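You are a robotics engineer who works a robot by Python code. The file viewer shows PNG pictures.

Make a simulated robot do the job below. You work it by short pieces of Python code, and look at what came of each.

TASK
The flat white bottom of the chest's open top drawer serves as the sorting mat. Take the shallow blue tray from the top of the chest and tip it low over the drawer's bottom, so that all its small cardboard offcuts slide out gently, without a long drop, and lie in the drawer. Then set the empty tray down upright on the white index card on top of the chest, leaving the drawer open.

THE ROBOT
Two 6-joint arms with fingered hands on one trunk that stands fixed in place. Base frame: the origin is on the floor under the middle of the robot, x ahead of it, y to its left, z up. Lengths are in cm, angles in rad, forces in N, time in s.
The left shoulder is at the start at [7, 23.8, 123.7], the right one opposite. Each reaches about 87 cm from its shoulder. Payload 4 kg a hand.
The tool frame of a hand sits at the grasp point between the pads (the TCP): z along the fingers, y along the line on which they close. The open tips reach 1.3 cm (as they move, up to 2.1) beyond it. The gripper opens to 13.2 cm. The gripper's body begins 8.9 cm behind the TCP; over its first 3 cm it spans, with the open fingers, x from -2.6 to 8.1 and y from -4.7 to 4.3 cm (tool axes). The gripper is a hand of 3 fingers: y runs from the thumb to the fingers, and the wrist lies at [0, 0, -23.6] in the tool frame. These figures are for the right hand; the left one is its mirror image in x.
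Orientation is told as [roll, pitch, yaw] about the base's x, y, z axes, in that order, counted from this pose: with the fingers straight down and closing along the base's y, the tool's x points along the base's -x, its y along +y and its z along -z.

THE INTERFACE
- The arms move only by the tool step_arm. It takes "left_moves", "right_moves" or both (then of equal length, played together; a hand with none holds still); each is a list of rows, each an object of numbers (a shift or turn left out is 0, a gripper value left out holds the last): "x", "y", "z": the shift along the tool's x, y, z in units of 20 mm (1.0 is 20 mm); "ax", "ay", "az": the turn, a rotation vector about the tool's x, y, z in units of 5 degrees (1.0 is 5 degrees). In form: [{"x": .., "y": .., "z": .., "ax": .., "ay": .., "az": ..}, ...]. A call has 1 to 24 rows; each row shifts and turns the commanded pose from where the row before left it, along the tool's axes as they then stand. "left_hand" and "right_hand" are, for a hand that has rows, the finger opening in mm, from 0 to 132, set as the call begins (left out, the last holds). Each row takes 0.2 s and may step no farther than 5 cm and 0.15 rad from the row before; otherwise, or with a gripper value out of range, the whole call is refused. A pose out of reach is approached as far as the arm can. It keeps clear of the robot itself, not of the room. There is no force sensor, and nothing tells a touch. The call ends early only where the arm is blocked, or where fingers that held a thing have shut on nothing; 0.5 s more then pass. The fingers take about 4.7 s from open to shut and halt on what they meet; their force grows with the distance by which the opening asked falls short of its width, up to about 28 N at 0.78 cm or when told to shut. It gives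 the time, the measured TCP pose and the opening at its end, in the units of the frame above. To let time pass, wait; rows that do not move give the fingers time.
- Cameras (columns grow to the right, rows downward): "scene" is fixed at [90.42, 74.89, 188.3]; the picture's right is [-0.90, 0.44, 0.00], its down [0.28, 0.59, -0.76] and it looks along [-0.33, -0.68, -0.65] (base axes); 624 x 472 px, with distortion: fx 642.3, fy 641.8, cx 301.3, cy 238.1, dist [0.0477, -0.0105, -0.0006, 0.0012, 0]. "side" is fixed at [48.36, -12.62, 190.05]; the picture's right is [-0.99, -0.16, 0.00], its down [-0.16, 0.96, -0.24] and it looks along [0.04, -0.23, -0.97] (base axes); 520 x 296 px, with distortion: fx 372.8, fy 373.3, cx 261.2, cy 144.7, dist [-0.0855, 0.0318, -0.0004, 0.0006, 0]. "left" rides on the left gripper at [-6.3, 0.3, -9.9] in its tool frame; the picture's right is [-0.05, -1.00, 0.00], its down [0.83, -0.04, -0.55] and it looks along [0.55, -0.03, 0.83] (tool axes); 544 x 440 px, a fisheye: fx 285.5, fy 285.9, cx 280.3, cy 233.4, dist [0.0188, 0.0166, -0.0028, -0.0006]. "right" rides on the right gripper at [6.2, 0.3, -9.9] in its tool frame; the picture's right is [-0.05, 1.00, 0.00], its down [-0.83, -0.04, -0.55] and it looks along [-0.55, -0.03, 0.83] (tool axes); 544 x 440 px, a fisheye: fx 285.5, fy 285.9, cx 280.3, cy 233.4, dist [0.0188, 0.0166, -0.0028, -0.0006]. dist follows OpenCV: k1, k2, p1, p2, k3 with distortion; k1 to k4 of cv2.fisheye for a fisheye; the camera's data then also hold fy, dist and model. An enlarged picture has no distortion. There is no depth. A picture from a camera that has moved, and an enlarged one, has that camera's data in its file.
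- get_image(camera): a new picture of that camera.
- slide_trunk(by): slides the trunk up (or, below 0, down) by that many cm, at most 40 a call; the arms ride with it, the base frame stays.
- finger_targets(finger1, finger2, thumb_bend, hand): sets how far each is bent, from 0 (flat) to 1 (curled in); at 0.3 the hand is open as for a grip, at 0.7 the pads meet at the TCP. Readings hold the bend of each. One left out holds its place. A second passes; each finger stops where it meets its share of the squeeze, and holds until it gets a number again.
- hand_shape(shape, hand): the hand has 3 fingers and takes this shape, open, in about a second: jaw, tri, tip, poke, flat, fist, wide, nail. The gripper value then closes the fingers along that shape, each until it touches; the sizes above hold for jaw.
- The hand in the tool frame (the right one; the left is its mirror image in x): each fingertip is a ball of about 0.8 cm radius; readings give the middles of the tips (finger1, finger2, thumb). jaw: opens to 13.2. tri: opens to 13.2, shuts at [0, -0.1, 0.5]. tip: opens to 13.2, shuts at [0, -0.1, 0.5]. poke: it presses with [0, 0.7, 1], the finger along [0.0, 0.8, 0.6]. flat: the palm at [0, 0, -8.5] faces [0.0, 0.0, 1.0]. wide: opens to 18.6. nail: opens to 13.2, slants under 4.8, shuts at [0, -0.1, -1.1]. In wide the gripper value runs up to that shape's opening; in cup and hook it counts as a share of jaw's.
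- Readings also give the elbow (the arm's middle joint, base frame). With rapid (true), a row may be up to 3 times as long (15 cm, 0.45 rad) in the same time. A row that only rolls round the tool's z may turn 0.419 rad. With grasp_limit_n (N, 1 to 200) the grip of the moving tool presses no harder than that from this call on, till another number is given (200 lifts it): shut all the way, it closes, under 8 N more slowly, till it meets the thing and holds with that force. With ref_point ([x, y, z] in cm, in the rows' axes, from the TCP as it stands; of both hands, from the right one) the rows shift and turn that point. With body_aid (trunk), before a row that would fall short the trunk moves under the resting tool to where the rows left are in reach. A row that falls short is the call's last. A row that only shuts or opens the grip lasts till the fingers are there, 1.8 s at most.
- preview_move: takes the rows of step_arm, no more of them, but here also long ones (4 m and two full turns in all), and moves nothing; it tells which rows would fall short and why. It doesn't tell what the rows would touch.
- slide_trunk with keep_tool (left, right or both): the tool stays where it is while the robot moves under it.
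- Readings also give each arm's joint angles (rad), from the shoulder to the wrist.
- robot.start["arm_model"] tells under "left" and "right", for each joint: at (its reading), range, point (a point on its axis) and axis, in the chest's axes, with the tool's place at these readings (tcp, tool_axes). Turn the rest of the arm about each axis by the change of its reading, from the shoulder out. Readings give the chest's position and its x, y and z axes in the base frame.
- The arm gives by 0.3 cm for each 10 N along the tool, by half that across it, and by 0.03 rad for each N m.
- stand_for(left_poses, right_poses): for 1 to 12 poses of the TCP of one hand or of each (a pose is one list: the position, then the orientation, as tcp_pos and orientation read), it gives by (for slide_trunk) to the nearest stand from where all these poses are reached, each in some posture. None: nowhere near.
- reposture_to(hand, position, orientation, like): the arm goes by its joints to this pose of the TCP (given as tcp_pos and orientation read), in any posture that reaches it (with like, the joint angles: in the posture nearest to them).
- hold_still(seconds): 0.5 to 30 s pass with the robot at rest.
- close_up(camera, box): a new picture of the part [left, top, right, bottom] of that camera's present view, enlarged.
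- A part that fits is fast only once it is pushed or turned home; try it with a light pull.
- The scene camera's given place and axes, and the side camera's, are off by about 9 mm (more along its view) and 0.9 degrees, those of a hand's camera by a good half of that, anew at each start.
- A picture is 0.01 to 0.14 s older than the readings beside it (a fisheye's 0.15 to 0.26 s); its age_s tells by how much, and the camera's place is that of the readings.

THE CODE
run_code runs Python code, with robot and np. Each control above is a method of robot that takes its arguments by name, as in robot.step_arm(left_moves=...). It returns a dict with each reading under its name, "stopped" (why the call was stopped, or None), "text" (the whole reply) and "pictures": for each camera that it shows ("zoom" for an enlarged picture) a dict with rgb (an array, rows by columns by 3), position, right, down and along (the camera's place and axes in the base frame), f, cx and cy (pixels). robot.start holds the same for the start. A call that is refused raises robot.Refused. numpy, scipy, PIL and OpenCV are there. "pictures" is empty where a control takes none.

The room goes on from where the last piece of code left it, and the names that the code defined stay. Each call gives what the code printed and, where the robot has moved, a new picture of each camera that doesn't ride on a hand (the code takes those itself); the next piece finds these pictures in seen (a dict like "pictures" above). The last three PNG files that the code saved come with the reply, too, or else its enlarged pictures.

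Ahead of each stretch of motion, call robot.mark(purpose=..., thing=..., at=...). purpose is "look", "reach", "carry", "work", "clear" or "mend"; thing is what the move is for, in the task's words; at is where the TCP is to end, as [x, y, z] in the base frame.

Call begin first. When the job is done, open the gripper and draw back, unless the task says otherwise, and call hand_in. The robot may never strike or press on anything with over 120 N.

Request:
begin()

```text
The code runs in /workdir/runs/start0.
time_s: 0.0
left_tcp_pos: [41.09, 36.12, 110.86]
left_orientation: [0.0, 0.001, 0.0]
left_finger_gap: 13.21
left_shape: jaw
left_bend: [0.3, 0.3, 0.3]
left_fingertips: [[-1.17, 7.45, 0.46], [1.25, 7.47, 0.52], [-0.01, -7.56, 0.4]]
left_joint angles: [-0.133, 2.459, 0.0, 2.068, -0.796, 1.066, -1.22]
left_elbow: [13.22, 44.12, 148.13]
right_tcp_pos: [38.29, -50.76, 114.8]
right_orientation: [-0.001, -0.001, 0.0]
right_finger_gap: 13.18
right_shape: jaw
right_bend: [0.3, 0.3, 0.3]
right_fingertips: [[1.18, 7.36, 0.51], [-1.16, 7.39, 0.49], [-0.01, -7.47, 0.36]]
right_joint angles: [0.384, 1.649, 0.0, 1.827, -1.395, 1.92, 1.843]
right_elbow: [8.89, -55.67, 127.21]
trunk travel left (down, up): [-68.3, 25.7]
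chest position: [0.13, -0.08, 123.76]
chest axes: [[1.0, 0.0, -0.0017], [0.0, 1.0, 0.0005], [0.0017, -0.0005, 1.0]]
at 0 s; pictures: scene, side
```

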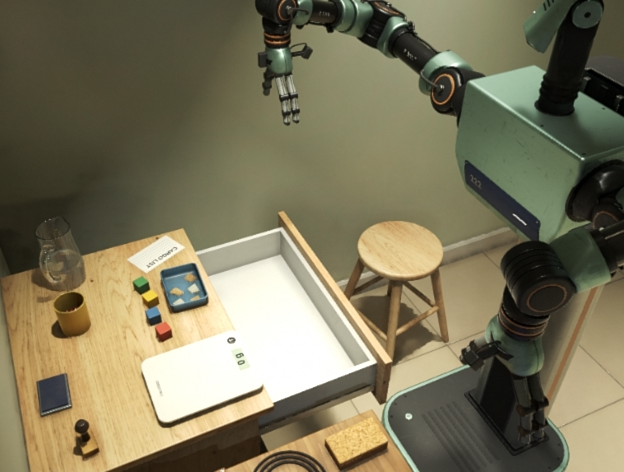

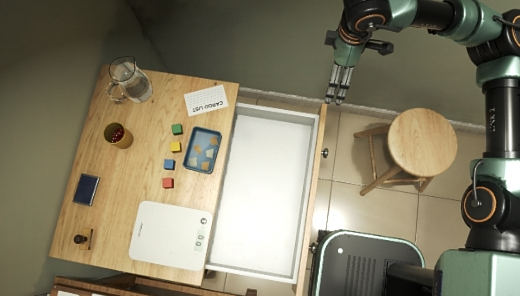

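```python
import json
from PIL import Image
print(robot.start.keys())
print(robot.start["arm_model"])
for k,v in robot.start["pictures"].items():
    print(k, {a:b for a,b in v.items() if a!='rgb'})
z1=robot.close_up(camera="scene", box=[120,220,240,340])
z2=robot.close_up(camera="side", box=[150,75,260,195])
z3=robot.close_up(camera="side", box=[160,60,360,296])
for i,z in enumerate([z1,z2,z3]):
    p=z['pictures']['zoom']
    print({a:b for a,b in p.items() if a!='rgb'}, p['rgb'].shape)
    Image.fromarray(p['rgb']).save(f'z{i}.png')
```

```text
dict_keys(['stopped', 'text', 'time_s', 'left_tcp_pos', 'left_orientation', 'left_finger_gap', 'left_shape', 'left_bend', 'left_fingertips', 'left_joint angles', 'left_elbow', 'right_tcp_pos', 'right_orientation', 'right_finger_gap', 'right_shape', 'right_bend', 'right_fingertips', 'right_joint angles', 'right_elbow', 'trunk travel left (down, up)', 'chest position', 'chest axes', 'pictures', 'arm_model'])
{'left': {'at': [-0.13282, 2.45882, 0.0, 2.06787, -0.79587, 1.06587, -1.21981], 'range': [[-1.15192, 2.96706], [-0.40143, 2.56563], [0.0, 0.0], [0.03491, 2.51327], [-2.86234, 2.86234], [-2.00713, 2.00713], [-3.00197, 3.00197]], 'point': [[6.79, 16.85, 0.05], [6.79, 23.83, 0.04], [7.76, 29.9, 7.44], [13.0, 44.07, 24.3], [22.99, 42.69, 21.27], [40.65, 36.23, 10.94], [40.66, 36.22, 5.44]], 'axis': [[0.0, -1.0, 0.0005], [0.9914, -0.0001, -0.1307], [0.0, 0.0, 0.0], [-0.0825, 0.7755, -0.6259], [-0.8231, 0.3011, 0.4815], [0.3437, 0.9391, 0.0003], [-0.0025, 0.0005, 1.0]], 'slides': [False, False, False, False, False, False, False], 'tcp': [40.71, 36.21, -12.69], 'tool_axes': [[-1.0, -0.0001, -0.0025], [-0.0001, 1.0, -0.0005], [0.0025, -0.0005, -1.0]]}, 'right': {'at': [0.38362, 1.65021, 0.0, 1.82701, -1.39382, 1.92039, 1.84272], 'range':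 [[-1.15192, 2.96706], [-0.40143, 2.56563], [0.0, 0.0], [0.03491, 2.51327], [-2.86234, 2.86234], [-2.00713, 2.00713], [-3.00197, 3.00197]], 'point': [[6.79, -16.73, 0.06], [6.79, -23.71, 0.07], [6.5, -33.29, 0.78], [8.6, -55.66, 3.56], [18.35, -55.99, 7.54], [37.74, -50.57, 14.94], [37.75, -50.57, 9.44]], 'axis': [[0.0, -1.0, 0.0005], [-0.9267, -0.0002, -0.3758], [0.0, 0.0, 0.0], [-0.3747, 0.0797, 0.9237], [0.904, 0.2528, 0.3448], [-0.2688, 0.9632, -0.0015], [0.0028, -0.0008, -1.0]], 'slides': [False, False, False, False, False, False, False], 'tcp': [37.8, -50.58, -8.7], 'tool_axes': [[-1.0, -0.0002, -0.0028], [-0.0002, 1.0, -0.0008], [0.0028, -0.0008, -1.0]]}}
scene {'position': array([ 90.42,  74.89, 188.3 ]), 'right': array([-0.8998,  0.4364,  0.    ]), 'down': array([ 0.2847,  0.587 , -0.7579]), 'along': array([-0.3307, -0.682 , -0.6523]), 'f': 642.3, 'cx': 301.3, 'cy': 238.1, 'fy': 641.8, 'dist': array([ 0.0477, -0.0105, -0.0006,  0.0012,  0.    ]), 'model': 'radial', 'age_s': 0.026}
right {'position': array([ 31.88, -50.37, 124.54]), 'right': array([5.070e-02, 9.988e-01, 2.000e-04]), 'down': array([ 0.8314, -0.0423,  0.554 ]), 'along': array([ 0.5534, -0.028 , -0.8325]), 'f': 285.5, 'cx': 280.3, 'cy': 233.4, 'fy': 285.9, 'dist': array([ 0.0188,  0.0166, -0.0028, -0.0006]), 'model': 'fisheye', 'age_s': 0.209}
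left {'position': array([ 47.34,  36.42, 120.63]), 'right': array([ 0.0517, -0.9986, -0.001 ]), 'down': array([-0.8297, -0.0435,  0.5566]), 'along': array([-0.5559, -0.0279, -0.8308]), 'f': 285.5, 'cx': 280.3, 'cy': 233.4, 'fy': 285.9, 'dist': array([ 0.0188,  0.0166, -0.0028, -0.0006]), 'model': 'fisheye', 'age_s': 0.181}
side {'position': array([ 48.36, -12.62, 190.05]), 'right': array([-0.9871, -0.1599,  0.    ]), 'down': array([-0.1554,  0.9592, -0.2363]), 'along': array([ 0.0378, -0.2333, -0.9717]), 'f': 372.8, 'cx': 261.2, 'cy': 144.7, 'fy': 373.3, 'dist': array([-0.0855,  0.0318, -0.0004,  0.0006,  0.    ]), 'model': 'radial', 'age_s': 0.036}
{'position': array([ 90.42,  74.89, 188.3 ]), 'right': array([-0.8998,  0.4364,  0.    ]), 'down': array([ 0.2847,  0.587 , -0.7579]), 'along': array([-0.3307, -0.682 , -0.6523]), 'f': 2523.6, 'cx': 787.5, 'cy': 70.9, 'age_s': 0.026} (471, 624, 3)
{'position': array([ 48.36, -12.62, 190.05]), 'right': array([-0.9871, -0.1599,  0.    ]), 'down': array([-0.1554,  0.9592, -0.2363]), 'along': array([ 0.0378, -0.2333, -0.9717]), 'f': 909.5, 'cx': 398.6, 'cy': 171.5, 'age_s': 0.036} (295, 520, 3)
{'position': array([ 48.36, -12.62, 190.05]), 'right': array([-0.9871, -0.1599,  0.    ]), 'down': array([-0.1554,  0.9592, -0.2363]), 'along': array([ 0.0378, -0.2333, -0.9717]), 'f': 459.4, 'cx': 261.5, 'cy': 105.2, 'age_s': 0.036} (295, 520, 3)
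at 0 s; pictures: z0.png, z1.png, z2.png
```

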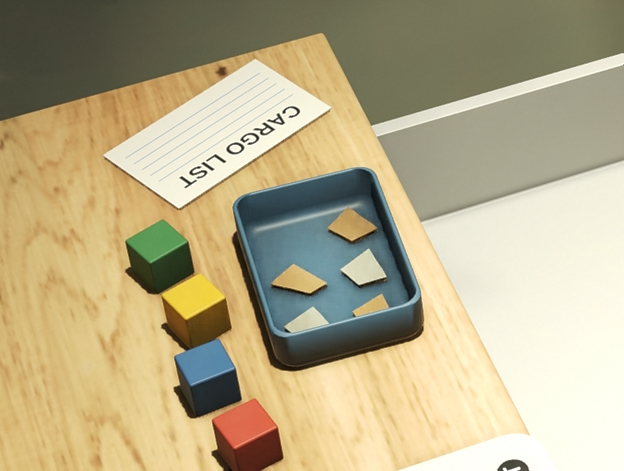

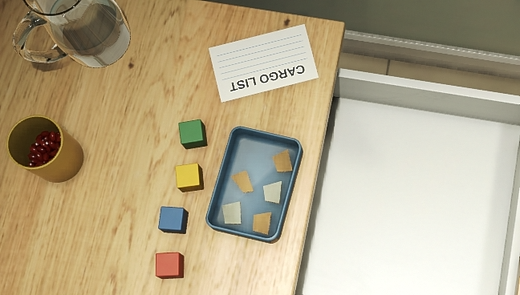

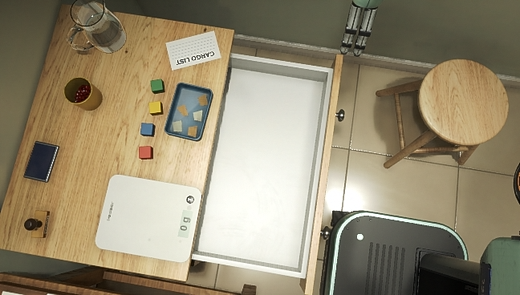

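```python
import cv2
def zoom(cam, box, name=None, s=2):
    p=robot.close_up(camera=cam, box=box)['pictures']['zoom']
    if name:
        im=Image.fromarray(p['rgb']); im=im.resize((im.width*s,im.height*s),Image.LANCZOS); im.save(name)
    return p
def save(p,name,s=2):
    im=Image.fromarray(p['rgb']); im=im.resize((im.width*s,im.height*s),Image.LANCZOS); im.save(name)
A=zoom('scene',[120,225,230,325],'a.png')
B=zoom('side',[165,115,245,180],'b.png')
R0=robot.get_image(camera='right')['pictures']['right']
save(R0,'c.png')
for p in (A,B,R0): print({a:b for a,b in p.items() if a!='rgb'}, p['rgb'].shape)
```

```text
{'position': array([ 90.42,  74.89, 188.3 ]), 'right': array([-0.8998,  0.4364,  0.    ]), 'down': array([ 0.2847,  0.587 , -0.7579]), 'along': array([-0.3307, -0.682 , -0.6523]), 'f': 3027.6, 'cx': 905.8, 'cy': 61.4, 'age_s': 0.026} (471, 624, 3)
{'position': array([ 48.36, -12.62, 190.05]), 'right': array([-0.9871, -0.1599,  0.    ]), 'down': array([-0.1554,  0.9592, -0.2363]), 'along': array([ 0.0378, -0.2333, -0.9717]), 'f': 1684.6, 'cx': 515.3, 'cy': 134.8, 'age_s': 0.036} (295, 520, 3)
{'position': array([ 31.88, -50.37, 124.54]), 'right': array([5.070e-02, 9.988e-01, 2.000e-04]), 'down': array([ 0.8314, -0.0423,  0.554 ]), 'along': array([ 0.5534, -0.028 , -0.8325]), 'f': 285.5, 'cx': 280.3, 'cy': 233.4, 'fy': 285.9, 'dist': array([ 0.0188,  0.0166, -0.0028, -0.0006]), 'model': 'fisheye', 'age_s': 0.209} (440, 544, 3)
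at 0 s; pictures: a.png, b.png, c.png
```

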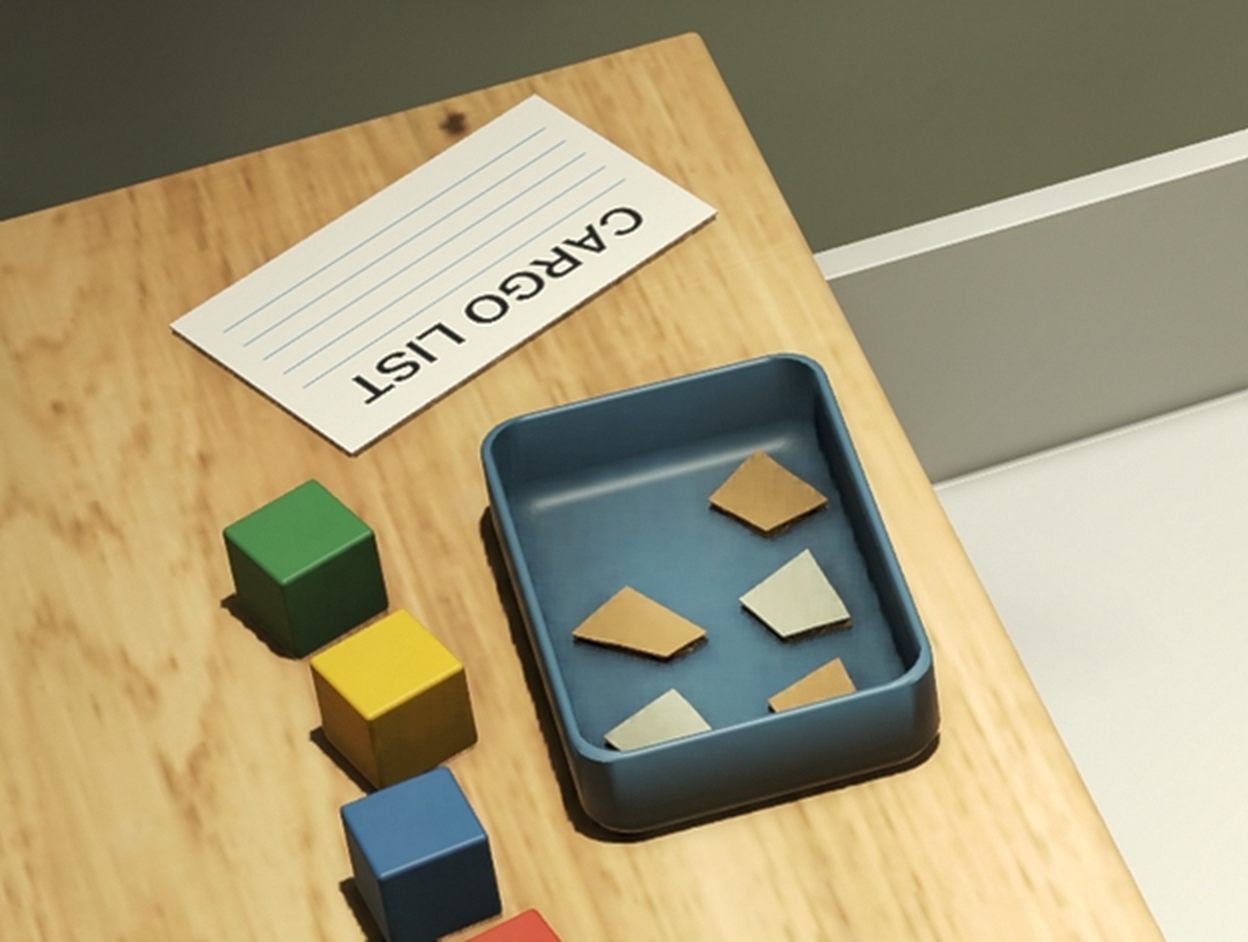

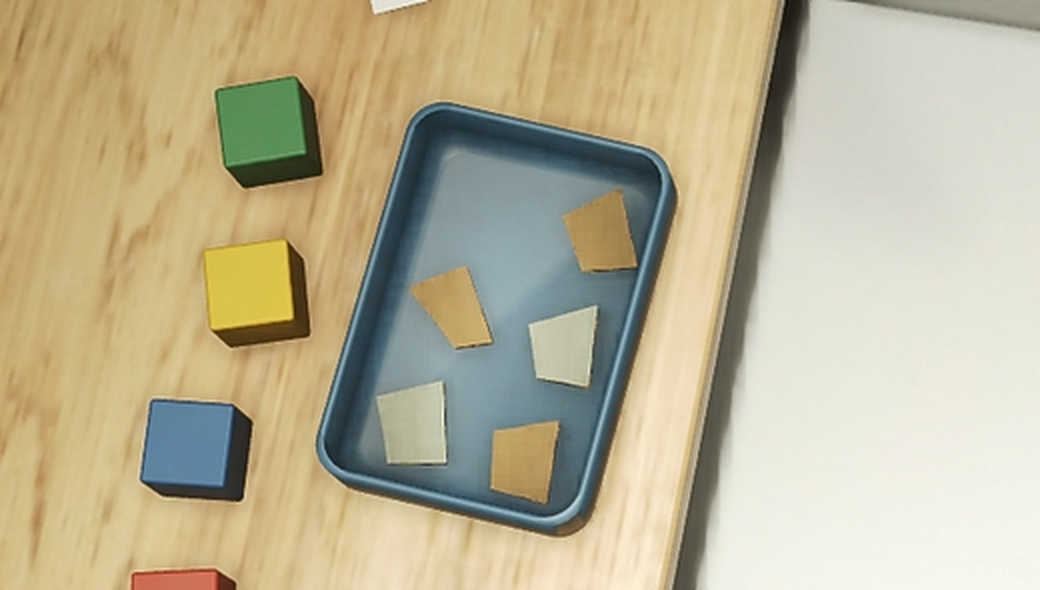

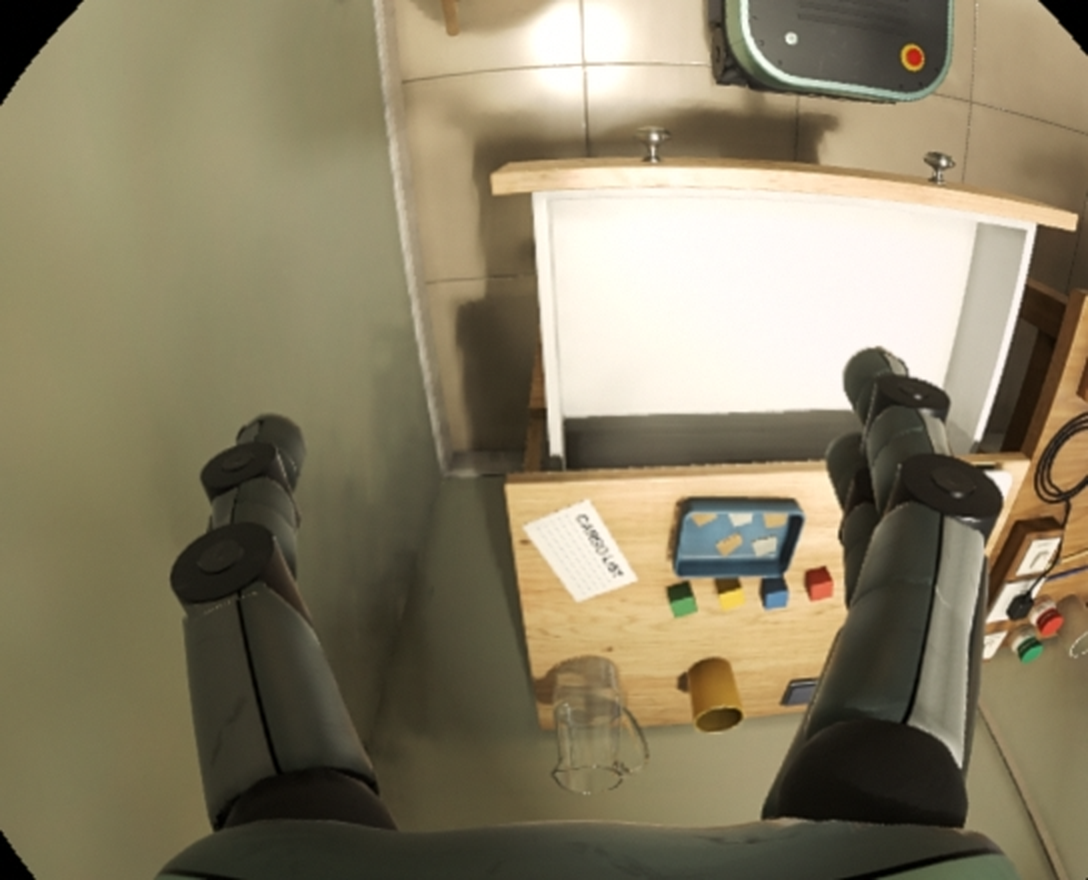

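```python
def ray(p,u,v):
    fx=p['f']; fy=p.get('fy',fx)
    K=np.array([[fx,0,p['cx']],[0,fy,p['cy']],[0,0,1]])
    pt=np.array([[[u,v]]],float)
    if p.get('model')=='fisheye':
        x,y=cv2.fisheye.undistortPoints(pt,K,np.array(p['dist']))[0,0]
    elif p.get('model')=='radial':
        x,y=cv2.undistortPoints(pt,K,np.array(p['dist']))[0,0]
    else:
        x,y=(u-p['cx'])/fx,(v-p['cy'])/fy
    d=x*np.array(p['right'])+y*np.array(p['down'])+np.array(p['along'])
    return np.array(p['position'],float), d/np.linalg.norm(d)
def proj(p,X):
    X=np.atleast_2d(np.array(X,float))-np.array(p['position'])
    c=np.stack([X@np.array(p['right']),X@np.array(p['down']),X@np.array(p['along'])],1)
    fx=p['f']; fy=p.get('fy',fx)
    K=np.array([[fx,0,p['cx']],[0,fy,p['cy']],[0,0,1]])
    if p.get('model')=='fisheye':
        return cv2.fisheye.projectPoints(c[None],np.zeros(3),np.zeros(3),K,np.array(p['dist']))[0][0]
    if p.get('model')=='radial':
        return cv2.projectPoints(c,np.zeros(3),np.zeros(3),K,np.array(p['dist']))[0][:,0]
    return np.stack([c[:,0]/c[:,2]*fx+p['cx'],c[:,1]/c[:,2]*fy+p['cy']],1)
def tri(*obs):
    M=np.zeros((3,3)); b=np.zeros(3); rs=[]
    for p,u,v in obs:
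        o,d=ray(p,u,v); P=np.eye(3)-np.outer(d,d); M+=P; b+=P@o; rs.append((o,P))
    X=np.linalg.solve(M,b)
    return X.round(2), [round(float(np.linalg.norm(P@(X-o))),2) for o,P in rs]
def onz(p,u,v,z):
    o,d=ray(p,u,v); return (o+d*(z-o[2])/d[2]).round(2)
RZ=zoom('right',[245,225,425,325],'a.png')
C=zoom('side',[160,70,250,130],'b.png')
RZ2=zoom('right',[235,55,544,255],'c.png')
for p in (RZ,C,RZ2): print({a:b for a,b in p.items() if a!='rgb'}, p['rgb'].shape)
```

```text
{'position': array([ 31.88, -50.37, 124.54]), 'right': array([5.070e-02, 9.988e-01, 2.000e-04]), 'down': array([ 0.8314, -0.0423,  0.554 ]), 'along': array([ 0.5534, -0.028 , -0.8325]), 'f': 777.5, 'cx': 99.5, 'cy': 143.8, 'age_s': 0.209} (544, 544, 3)
{'position': array([ 48.36, -12.62, 190.05]), 'right': array([-0.9871, -0.1599,  0.    ]), 'down': array([-0.1554,  0.9592, -0.2363]), 'along': array([ 0.0378, -0.2333, -0.9717]), 'f': 1817.8, 'cx': 536.5, 'cy': 367.0, 'age_s': 0.036} (295, 520, 3)
{'position': array([ 31.88, -50.37, 124.54]), 'right': array([5.070e-02, 9.988e-01, 2.000e-04]), 'down': array([ 0.8314, -0.0423,  0.554 ]), 'along': array([ 0.5534, -0.028 , -0.8325]), 'f': 318.4, 'cx': 57.8, 'cy': 419.5, 'age_s': 0.209} (544, 544, 3)
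at 0 s; pictures: a.png, b.png, c.png
```

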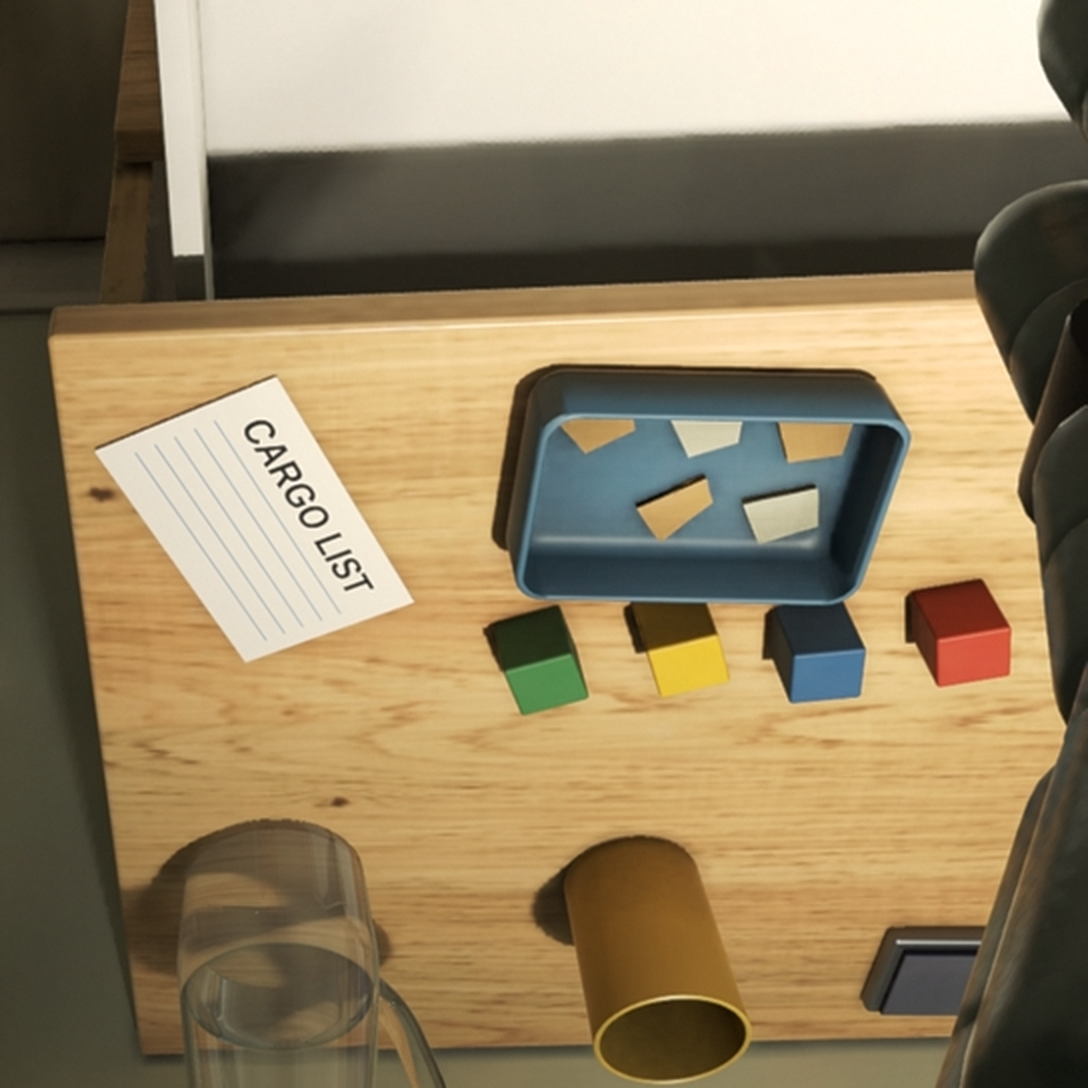

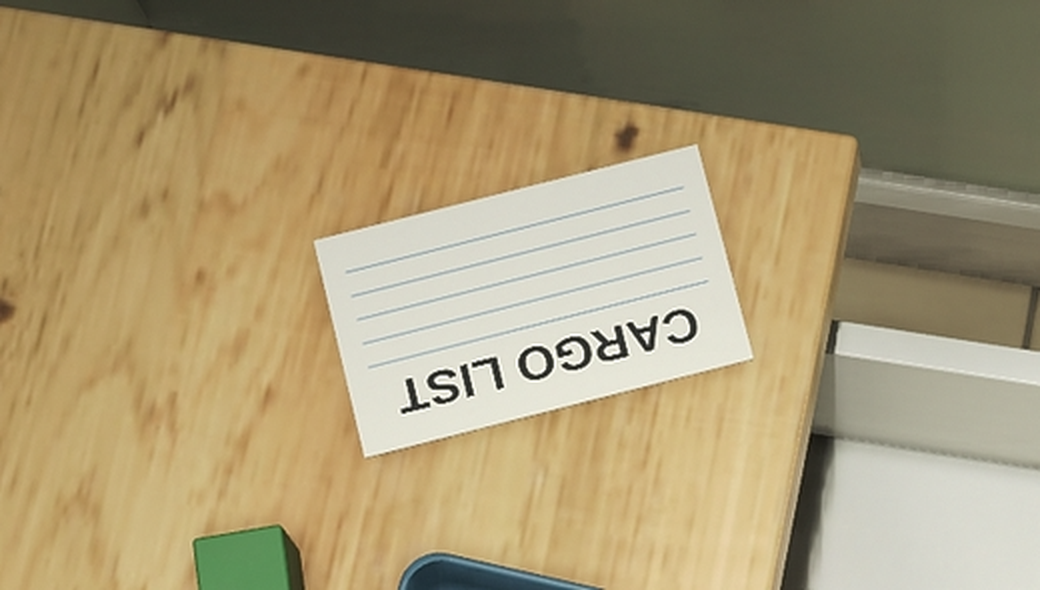

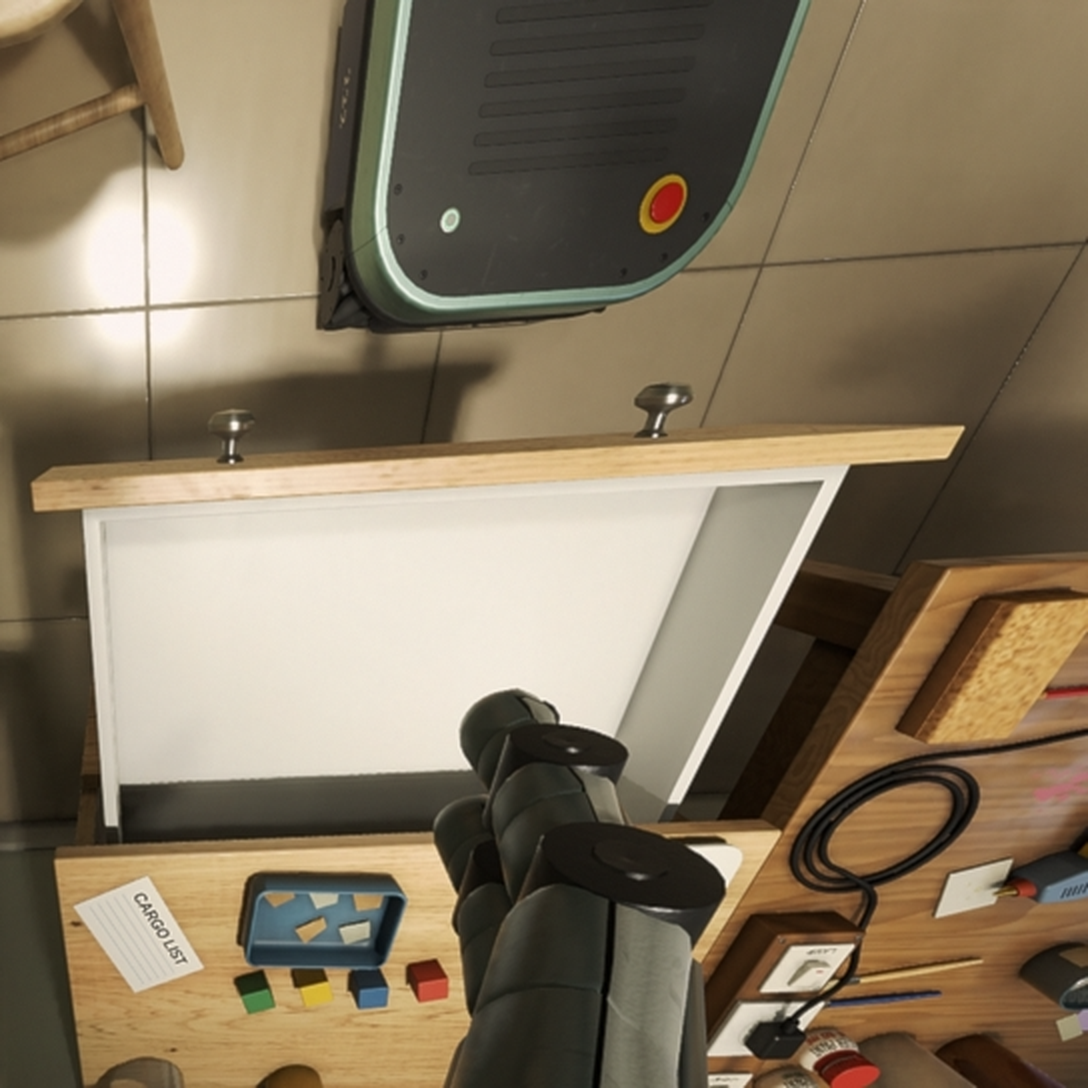

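```python
def h(p,u,v,s=2): return (p,(u+0.5)/s-0.5,(v+0.5)/s-0.5)
pts={
'card1':[h(A,535,95),h(C,697,144),h(RZ,95,449)],
'card2':[h(A,717,213),h(C,753,358),h(RZ,275,377)],
'card3':[h(A,353,452),h(C,365,457),h(RZ,413,601)],
'card4':[h(A,171,327),h(C,314,241),h(RZ,247,661)],
'knot':[h(A,455,123),h(C,627,135),h(RZ,100,493)],
'off1a':[h(A,627,586),h(B,468,266),h(RZ,637,508)],
'off1b':[h(A,573,633),h(B,411,288),h(RZ,661,539)],
'off1c':[h(A,667,657),h(B,456,348),h(RZ,713,502)],
'off1d':[h(A,706,633),h(B,492,344),h(RZ,707,478)],
'g1':[h(A,313,480),h(B,297,77),h(RZ,509,669)],
'g2':[h(A,223,531),h(B,216,89),h(RZ,524,714)],
'g3':[h(A,284,585),h(B,226,168),h(RZ,588,697)],
'g4':[h(A,375,532),h(B,307,154),h(RZ,573,653)],
}
for k,o in pts.items():
    print(k,tri(*o),'sc-side',tri(o[0],o[1]),'sc-r',tri(o[0],o[2]),'side-r',tri(o[1],o[2]))
D=zoom('scene',[180,200,400,430],'a.png')
E=zoom('side',[220,85,350,150],'b.png')
F=zoom('side',[190,230,330,296],'c.png')
```

```text
card1 (array([ 67.39, -55.81,  80.35]), [1.22, 0.66, 0.61]) sc-side (array([ 67.19, -56.36,  79.26]), [0.87, 0.87]) sc-r (array([ 67.18, -55.46,  80.37]), [0.9, 0.9]) side-r (array([ 67.62, -56.03,  81.05]), [0.09, 0.09])
card2 (array([ 64.42, -49.09,  80.18]), [1.25, 0.53, 0.77]) sc-side (array([ 64.12, -49.5 ,  79.11]), [0.82, 0.82]) sc-r (array([ 64.28, -48.81,  80.18]), [1.0, 1.0]) side-r (array([ 64.61, -49.34,  81.04]), [0.06, 0.06])
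card3 (array([ 75.79, -43.95,  80.28]), [1.12, 0.52, 0.61]) sc-side (array([ 75.64, -44.09,  79.64]), [0.8, 0.8]) sc-r (array([ 75.55, -43.76,  80.28]), [0.86, 0.86]) side-r (array([ 76.13, -44.23,  80.67]), [0.03, 0.03])
card4 (array([ 78.79, -50.65,  80.4 ]), [1.12, 0.64, 0.5]) sc-side (array([ 78.71, -50.94,  79.66]), [0.85, 0.85]) sc-r (array([ 78.51, -50.38,  80.4 ]), [0.8, 0.8]) side-r (array([ 79.15, -50.92,  80.76]), [0.09, 0.09])
knot (array([ 69.68, -55.83,  80.17]), [1.22, 0.67, 0.59]) sc-side (array([ 69.51, -56.34,  79.14]), [0.89, 0.89]) sc-r (array([ 69.44, -55.48,  80.19]), [0.89, 0.89]) side-r (array([ 69.95, -56.07,  80.79]), [0.1, 0.1])
off1a (array([ 70.96, -35.75,  80.6 ]), [1.08, 0.37, 0.72]) sc-side (array([ 70.72, -35.83,  79.95]), [0.7, 0.7]) sc-r (array([ 70.82, -35.6 ,  80.6 ]), [0.9, 0.9]) side-r (array([ 71.22, -36.04,  81.11]), [0.15, 0.15])
off1b (array([ 72.65, -34.7 ,  80.6 ]), [1.04, 0.4, 0.65]) sc-side (array([ 72.45, -34.77,  80.01]), [0.7, 0.7]) sc-r (array([ 72.49, -34.55,  80.59]), [0.84, 0.84]) side-r (array([ 72.93, -34.98,  81.03]), [0.11, 0.11])
off1c (array([ 70.82, -32.95,  80.57]), [1.08, 0.36, 0.74]) sc-side (array([ 70.57, -33.01,  79.92]), [0.69, 0.69]) sc-r (array([ 70.7 , -32.8 ,  80.56]), [0.91, 0.91]) side-r (array([ 71.08, -33.25,  81.08]), [0.17, 0.17])
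off1d (array([ 69.68, -33.3 ,  80.54]), [1.05, 0.33, 0.73]) sc-side (array([ 69.42, -33.34,  79.95]), [0.67, 0.67]) sc-r (array([ 69.56, -33.17,  80.54]), [0.89, 0.89]) side-r (array([ 69.95, -33.59,  81.01]), [0.18, 0.18])
g1 (array([ 77.25, -40.61,  82.74]), [1.01, 0.54, 0.49]) sc-side (array([ 77.14, -40.78,  82.13]), [0.76, 0.76]) sc-r (array([ 77.01, -40.41,  82.73]), [0.74, 0.74]) side-r (array([ 77.55, -40.86,  83.1 ]), [0.05, 0.05])
g2 (array([ 79.78, -39.82,  82.75]), [1.05, 0.53, 0.53]) sc-side (array([ 79.67, -39.91,  82.21]), [0.78, 0.78]) sc-r (array([ 79.53, -39.66,  82.73]), [0.78, 0.78]) side-r (array([ 80.15, -40.08,  83.04]), [0.01, 0.01])
g3 (array([ 78.93, -37.32,  82.7 ]), [1.05, 0.45, 0.6]) sc-side (array([ 78.78, -37.31,  82.24]), [0.74, 0.74]) sc-r (array([ 78.7 , -37.21,  82.68]), [0.82, 0.82]) side-r (array([ 79.31, -37.58,  82.96]), [0.08, 0.08])
g4 (array([ 76.4 , -38.15,  82.73]), [1.06, 0.47, 0.6]) sc-side (array([ 76.25, -38.22,  82.17]), [0.75, 0.75]) sc-r (array([ 76.18, -38.  ,  82.72]), [0.82, 0.82]) side-r (array([ 76.73, -38.42,  83.08]), [0.05, 0.05])
at 0 s; pictures: a.png, b.png, c.png
```

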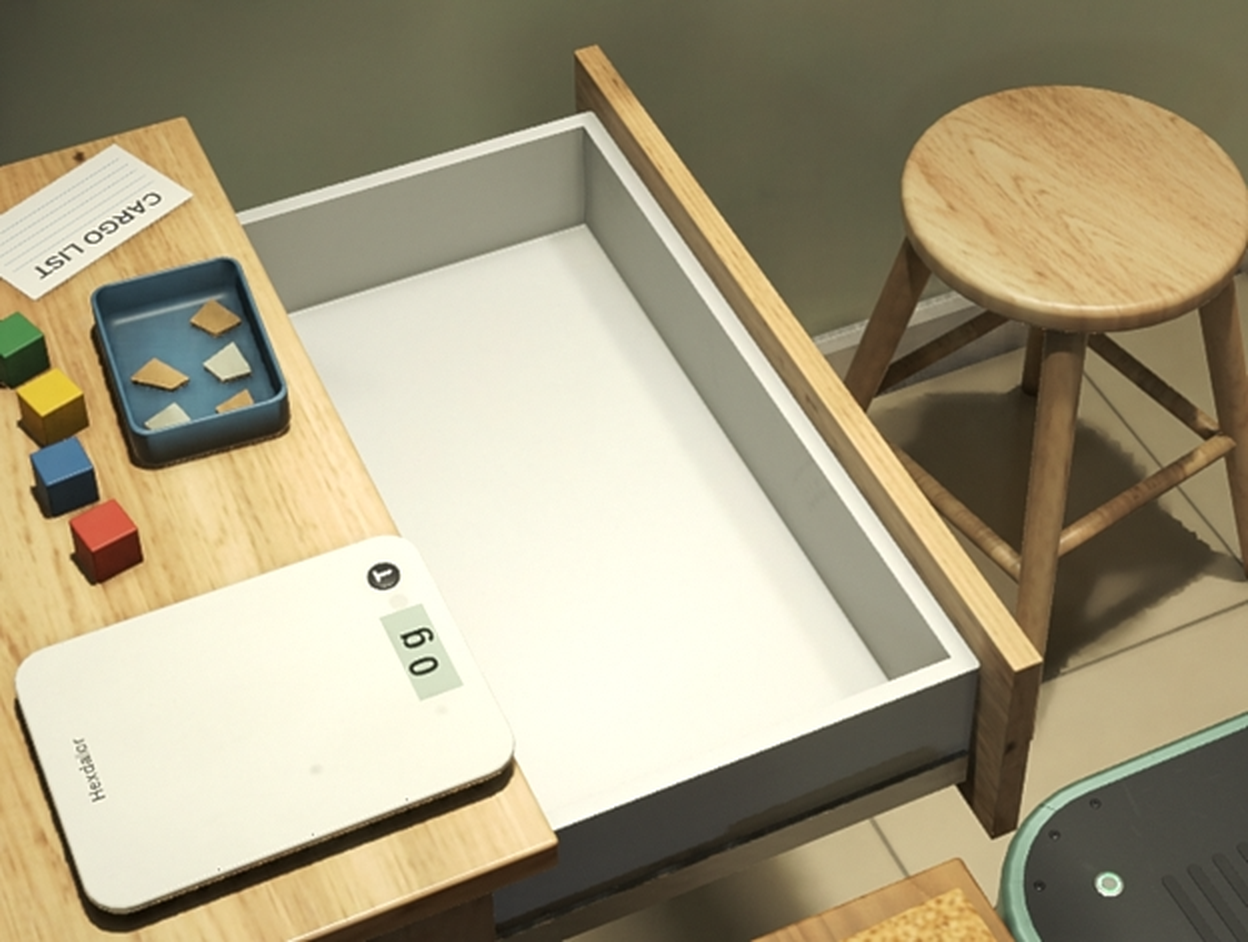

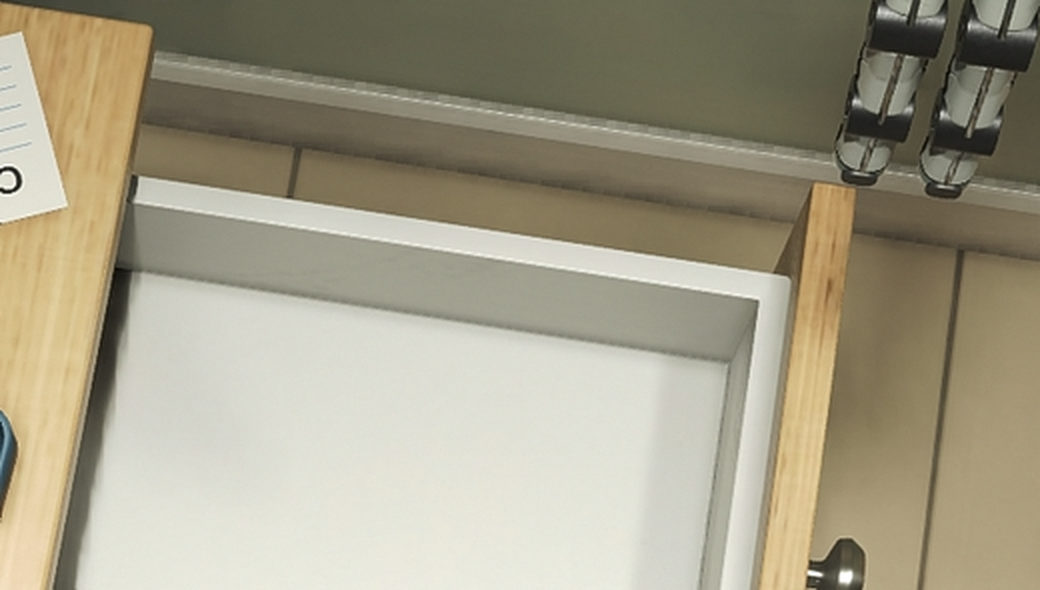

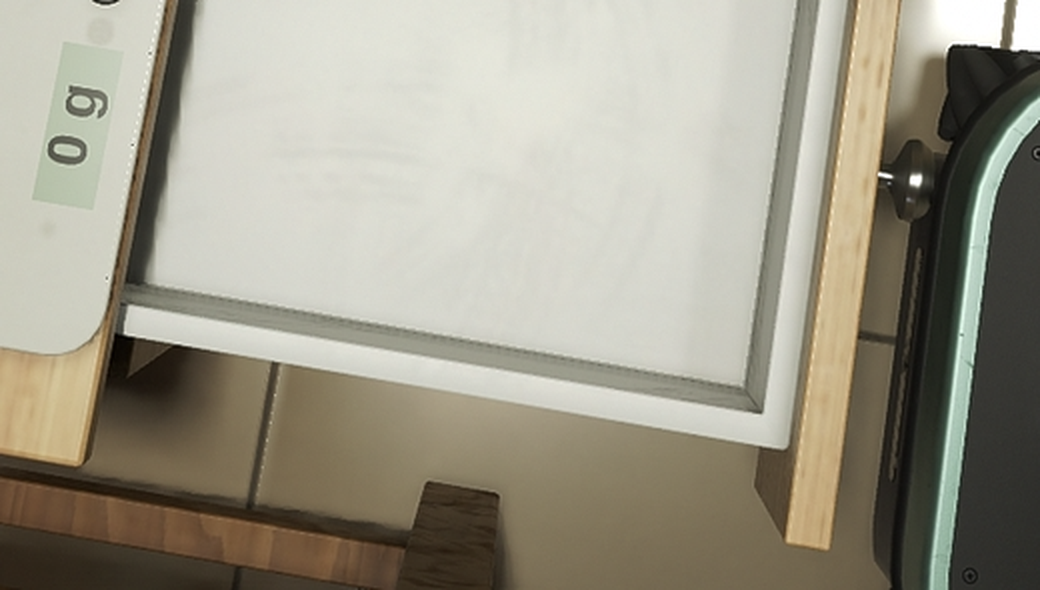

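```python
from scipy.spatial.transform import Rotation as Rot
R0m=np.diag([-1.,1,-1])
def Rof(o): return Rot.from_euler('xyz',o).as_matrix()@R0m
def oof(R): return Rot.from_matrix(R@R0m.T).as_euler('xyz')
st=robot.start
def tips(st,side):
    R=Rof(st[side+'_orientation']); return np.array(st[side+'_tcp_pos'])+np.array(st[side+'_fingertips'])@R.T
from PIL import ImageDraw
def overlay(p,X,name,s=2,r=4,lines=None):
    im=Image.fromarray(p['rgb']); im=im.resize((im.width*s,im.height*s),Image.LANCZOS)
    d=ImageDraw.Draw(im)
    if X is not None:
        for u,v in proj(p,X):
            u=(u+.5)*s-.5; v=(v+.5)*s-.5
            d.ellipse([u-r,v-r,u+r,v+r],outline='red')
    for L in lines or []:
        q=(proj(p,L)+.5)*s-.5
        d.line([tuple(a) for a in q],fill='red',width=1)
    im.save(name)
print(tips(st,'right'),tips(st,'left'))
G=zoom('scene',[240,50,330,135]); overlay(G,tips(st,'right'),'a.png')
H=zoom('side',[300,55,380,110]); overlay(H,tips(st,'right'),'b.png')
I=zoom('scene',[480,380,580,460]); overlay(I,tips(st,'left'),'c.png')
```

```text
[[ 37.11051795 -43.40051368 114.28146052]
 [ 39.45049681 -43.37049369 114.30377049]
 [ 38.30035252 -58.23035626 114.44748036]] [[ 42.25953942  43.57       110.39883023]
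 [ 39.83948063  43.59       110.34125026]
 [ 41.0996      28.56       110.4599902 ]]
at 0 s; pictures: a.png, b.png, c.png
```

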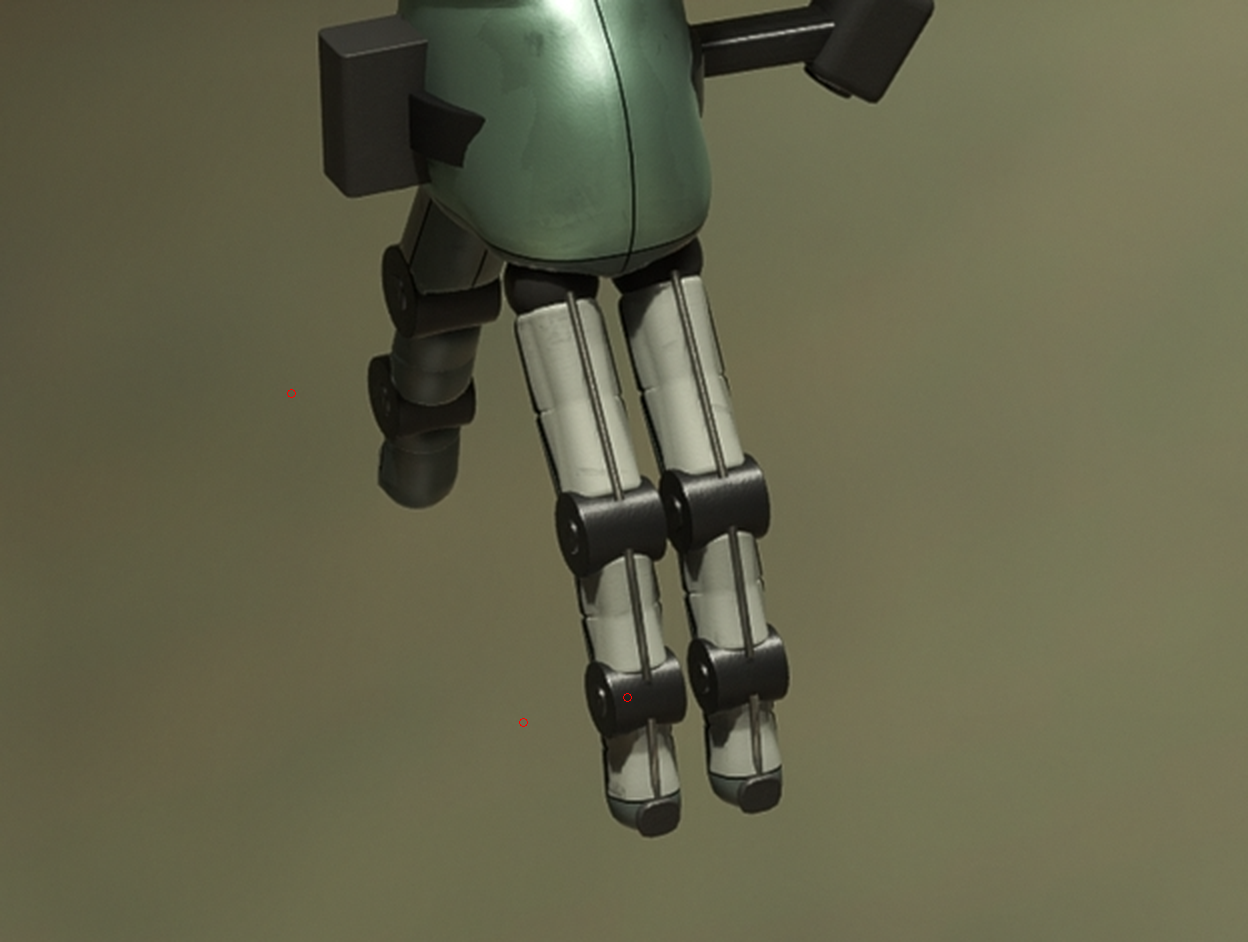

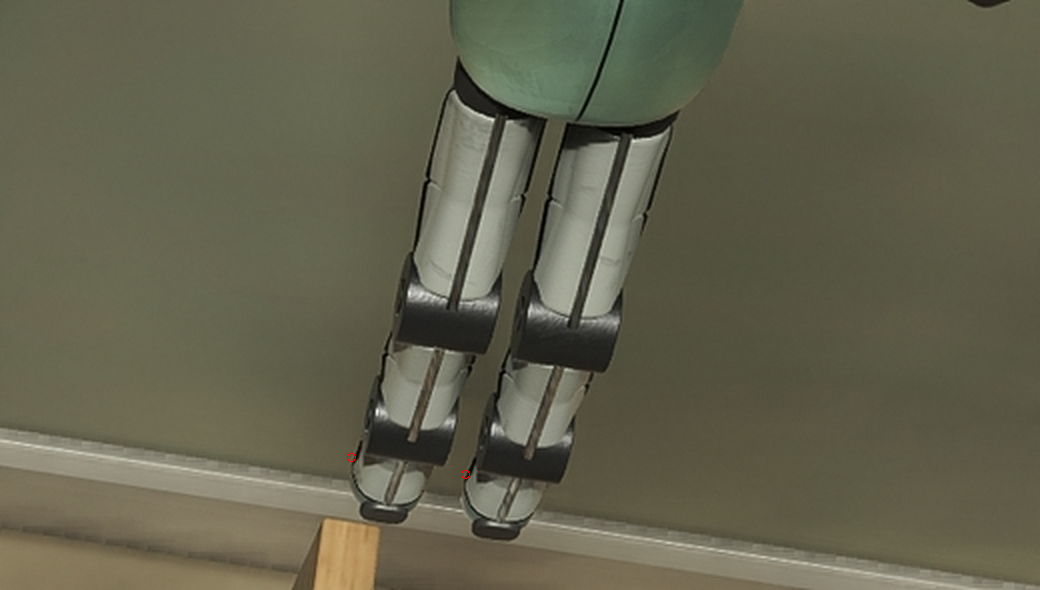

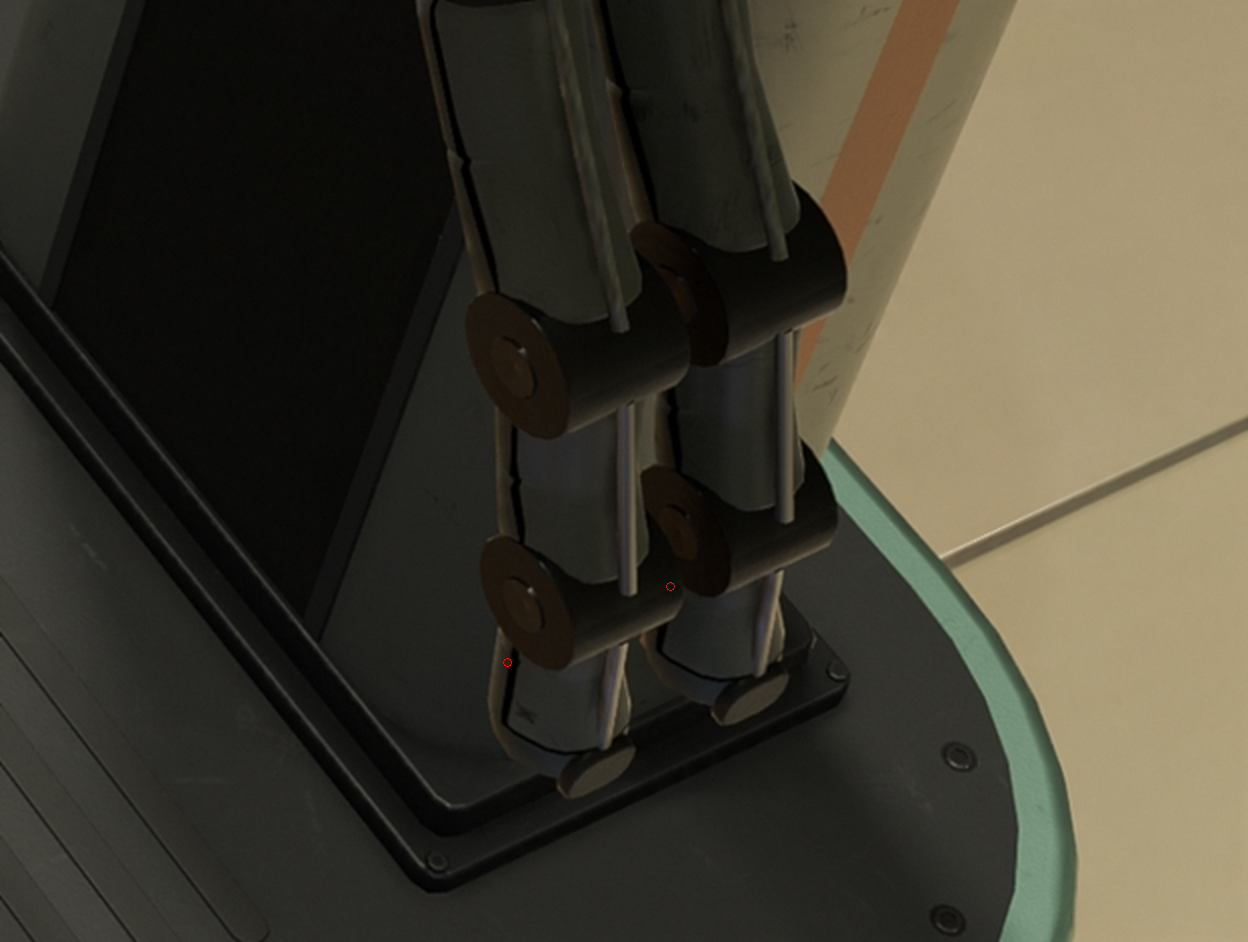

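```python
from scipy.optimize import least_squares
for p in (A,D,G,I): p['cam']='scene'
for p in (B,C,E,F,H): p['cam']='side'
for p in (R0,RZ,RZ2): p['cam']='right'
pts.update({
'd_in_top_R':[h(D,584,127),h(E,759,300),h(RZ2,100,519)],
'd_in_bot_R':[h(D,585,224),h(E,728,362)],
'd_in_top_L':[h(D,951,657),h(F,762,412),h(RZ2,824,481)],
'f_R_in':[h(D,575,50),h(E,814,183),h(RZ2,34,511)],
'f_R_out':[h(D,597,45),h(E,855,187),h(RZ2,31,483)],
'f_L_in':[h(D,1013,671),h(F,786,543),h(RZ2,948,459)],
'f_L_out':[h(D,1041,662),h(F,829,549),h(RZ2,964,427)],
'top_R':[h(A,697,33),h(C,856,137),h(RZ,49,341)],
'top_L':[h(D,557,842),h(F,83,465),h(RZ2,780,830)],
})
tr=tips(st,'right'); tl=tips(st,'left')
known=[(tr[0],h(G,745,772)),(tr[1],h(G,644,797)),(tr[2],h(G,420,472)),(tr[1],h(H,387,482)),(tr[0],h(H,499,498)),(tl[0],h(I,558,708)),(tl[1],h(I,716,637))]
cams=['scene','side','right']
def corr(p,c):
    q=dict(p); M=np.stack([p['right'],p['down'],p['along']],1)
    M2=M@Rot.from_rotvec(c[3:]).as_matrix()
    q['position']=np.array(p['position'])+M@c[:3]; q['right'],q['down'],q['along']=M2.T
    return q
def bundle():
    names=list(pts)
    X0=np.array([tri(*pts[k])[0] for k in names])
    def res(x):
        cs={c:x[6*i:6*i+6] for i,c in enumerate(cams)}; X=dict(zip(names,x[18:].reshape(-1,3)))
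        r=[]
        for c in cams:
            s=0.55 if c=='right' else 1
            r+=list(cs[c][:3]/(np.array([.45,.45,.8])*s))+list(cs[c][3:]/(np.radians(.55)*s))
        for k in names:
            for p,u,v in pts[k]:
                e=proj(corr(p,cs[p['cam']]),X[k])[0]-[u,v]
                r+=list(e/ (0.7 if p['cam']!='right' else np.hypot(0.7,p['f']*0.001)))
        for Xk,(p,u,v) in known:
            e=proj(corr(p,cs[p['cam']]),Xk)[0]-[u,v]
            r+=list(e/p['f']*np.linalg.norm(Xk-p['position'])/0.15)
        for grp in (['card1','card2','card3','card4'],['f_R_in','f_R_out','f_L_in','f_L_out'],['d_in_top_R','d_in_top_L'],['top_R','top_L']):
            z=np.array([X[k][2] for k in grp]); r+=list((z-z.mean())/0.06)
        r+=list((X['d_in_top_R']-X['d_in_bot_R'])[:2]/0.08)
        return np.array(r)
    s=least_squares(res,np.r_[np.zeros(18),X0.ravel()],loss='soft_l1')
    cs={c:s.x[6*i:6*i+6] for i,c in enumerate(cams)}; X=dict(zip(names,s.x[18:].reshape(-1,3)))
    print('cost',s.cost,len(s.fun),np.abs(s.fun).max())
    cov=np.linalg.inv(s.jac.T@s.jac); sd=np.sqrt(np.diag(cov))[18:].reshape(-1,3)
    for c in cams: print(c,cs[c][:3].round(2),np.degrees(cs[c][3:]).round(2))
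    for k,e in zip(names,sd): print(k,X[k].round(2),e.round(2))
    return cs,X
CS,XX=bundle()
```

```text
cost 17.93917936800422 176 2.596511727817863
scene [-0.52 -0.03 -2.08] [ 0.42 -0.58 -0.71]
side [-0.52 -0.21 -0.14] [ 0.16 -0.17 -0.08]
right [-0.48  0.14 -0.95] [-0.15 -0.23 -0.06]
card1 [ 68.83 -56.92  80.2 ] [0.15 0.22 0.25]
card2 [ 65.69 -50.    80.18] [0.15 0.2  0.24]
card3 [ 77.22 -44.73  80.23] [0.16 0.19 0.25]
card4 [ 80.39 -51.61  80.21] [0.16 0.21 0.26]
knot [ 71.16 -56.94  79.99] [0.16 0.22 0.25]
off1a [ 72.19 -36.39  80.71] [0.15 0.18 0.24]
off1b [ 73.91 -35.33  80.71] [0.15 0.18 0.24]
off1c [ 72.01 -33.55  80.69] [0.15 0.17 0.24]
off1d [ 70.86 -33.91  80.71] [0.15 0.18 0.24]
g1 [ 78.7  -41.37  82.73] [0.15 0.19 0.25]
g2 [ 81.25 -40.51  82.74] [0.15 0.19 0.26]
g3 [ 80.33 -37.93  82.74] [0.15 0.18 0.25]
g4 [ 77.78 -38.8   82.78] [0.15 0.18 0.25]
d_in_top_R [ 37.88 -52.55  74.27] [0.18 0.23 0.24]
d_in_bot_R [ 37.97 -52.56  65.31] [0.21 0.24 0.3 ]
d_in_top_L [37.91 -1.83 74.29] [0.18 0.16 0.24]
f_R_in [ 36.62 -56.79  77.35] [0.17 0.23 0.23]
f_R_out [ 34.96 -56.85  77.34] [0.18 0.23 0.23]
f_L_in [36.65  2.47 77.35] [0.18 0.15 0.22]
f_L_out [34.96  2.44 77.3 ] [0.17 0.16 0.23]
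top_R [ 63.82 -58.13  79.85] [0.16 0.22 0.24]
top_L [63.75  3.75 79.83] [0.17 0.15 0.24]
at 0 s; pictures: none, as the robot has not moved
```

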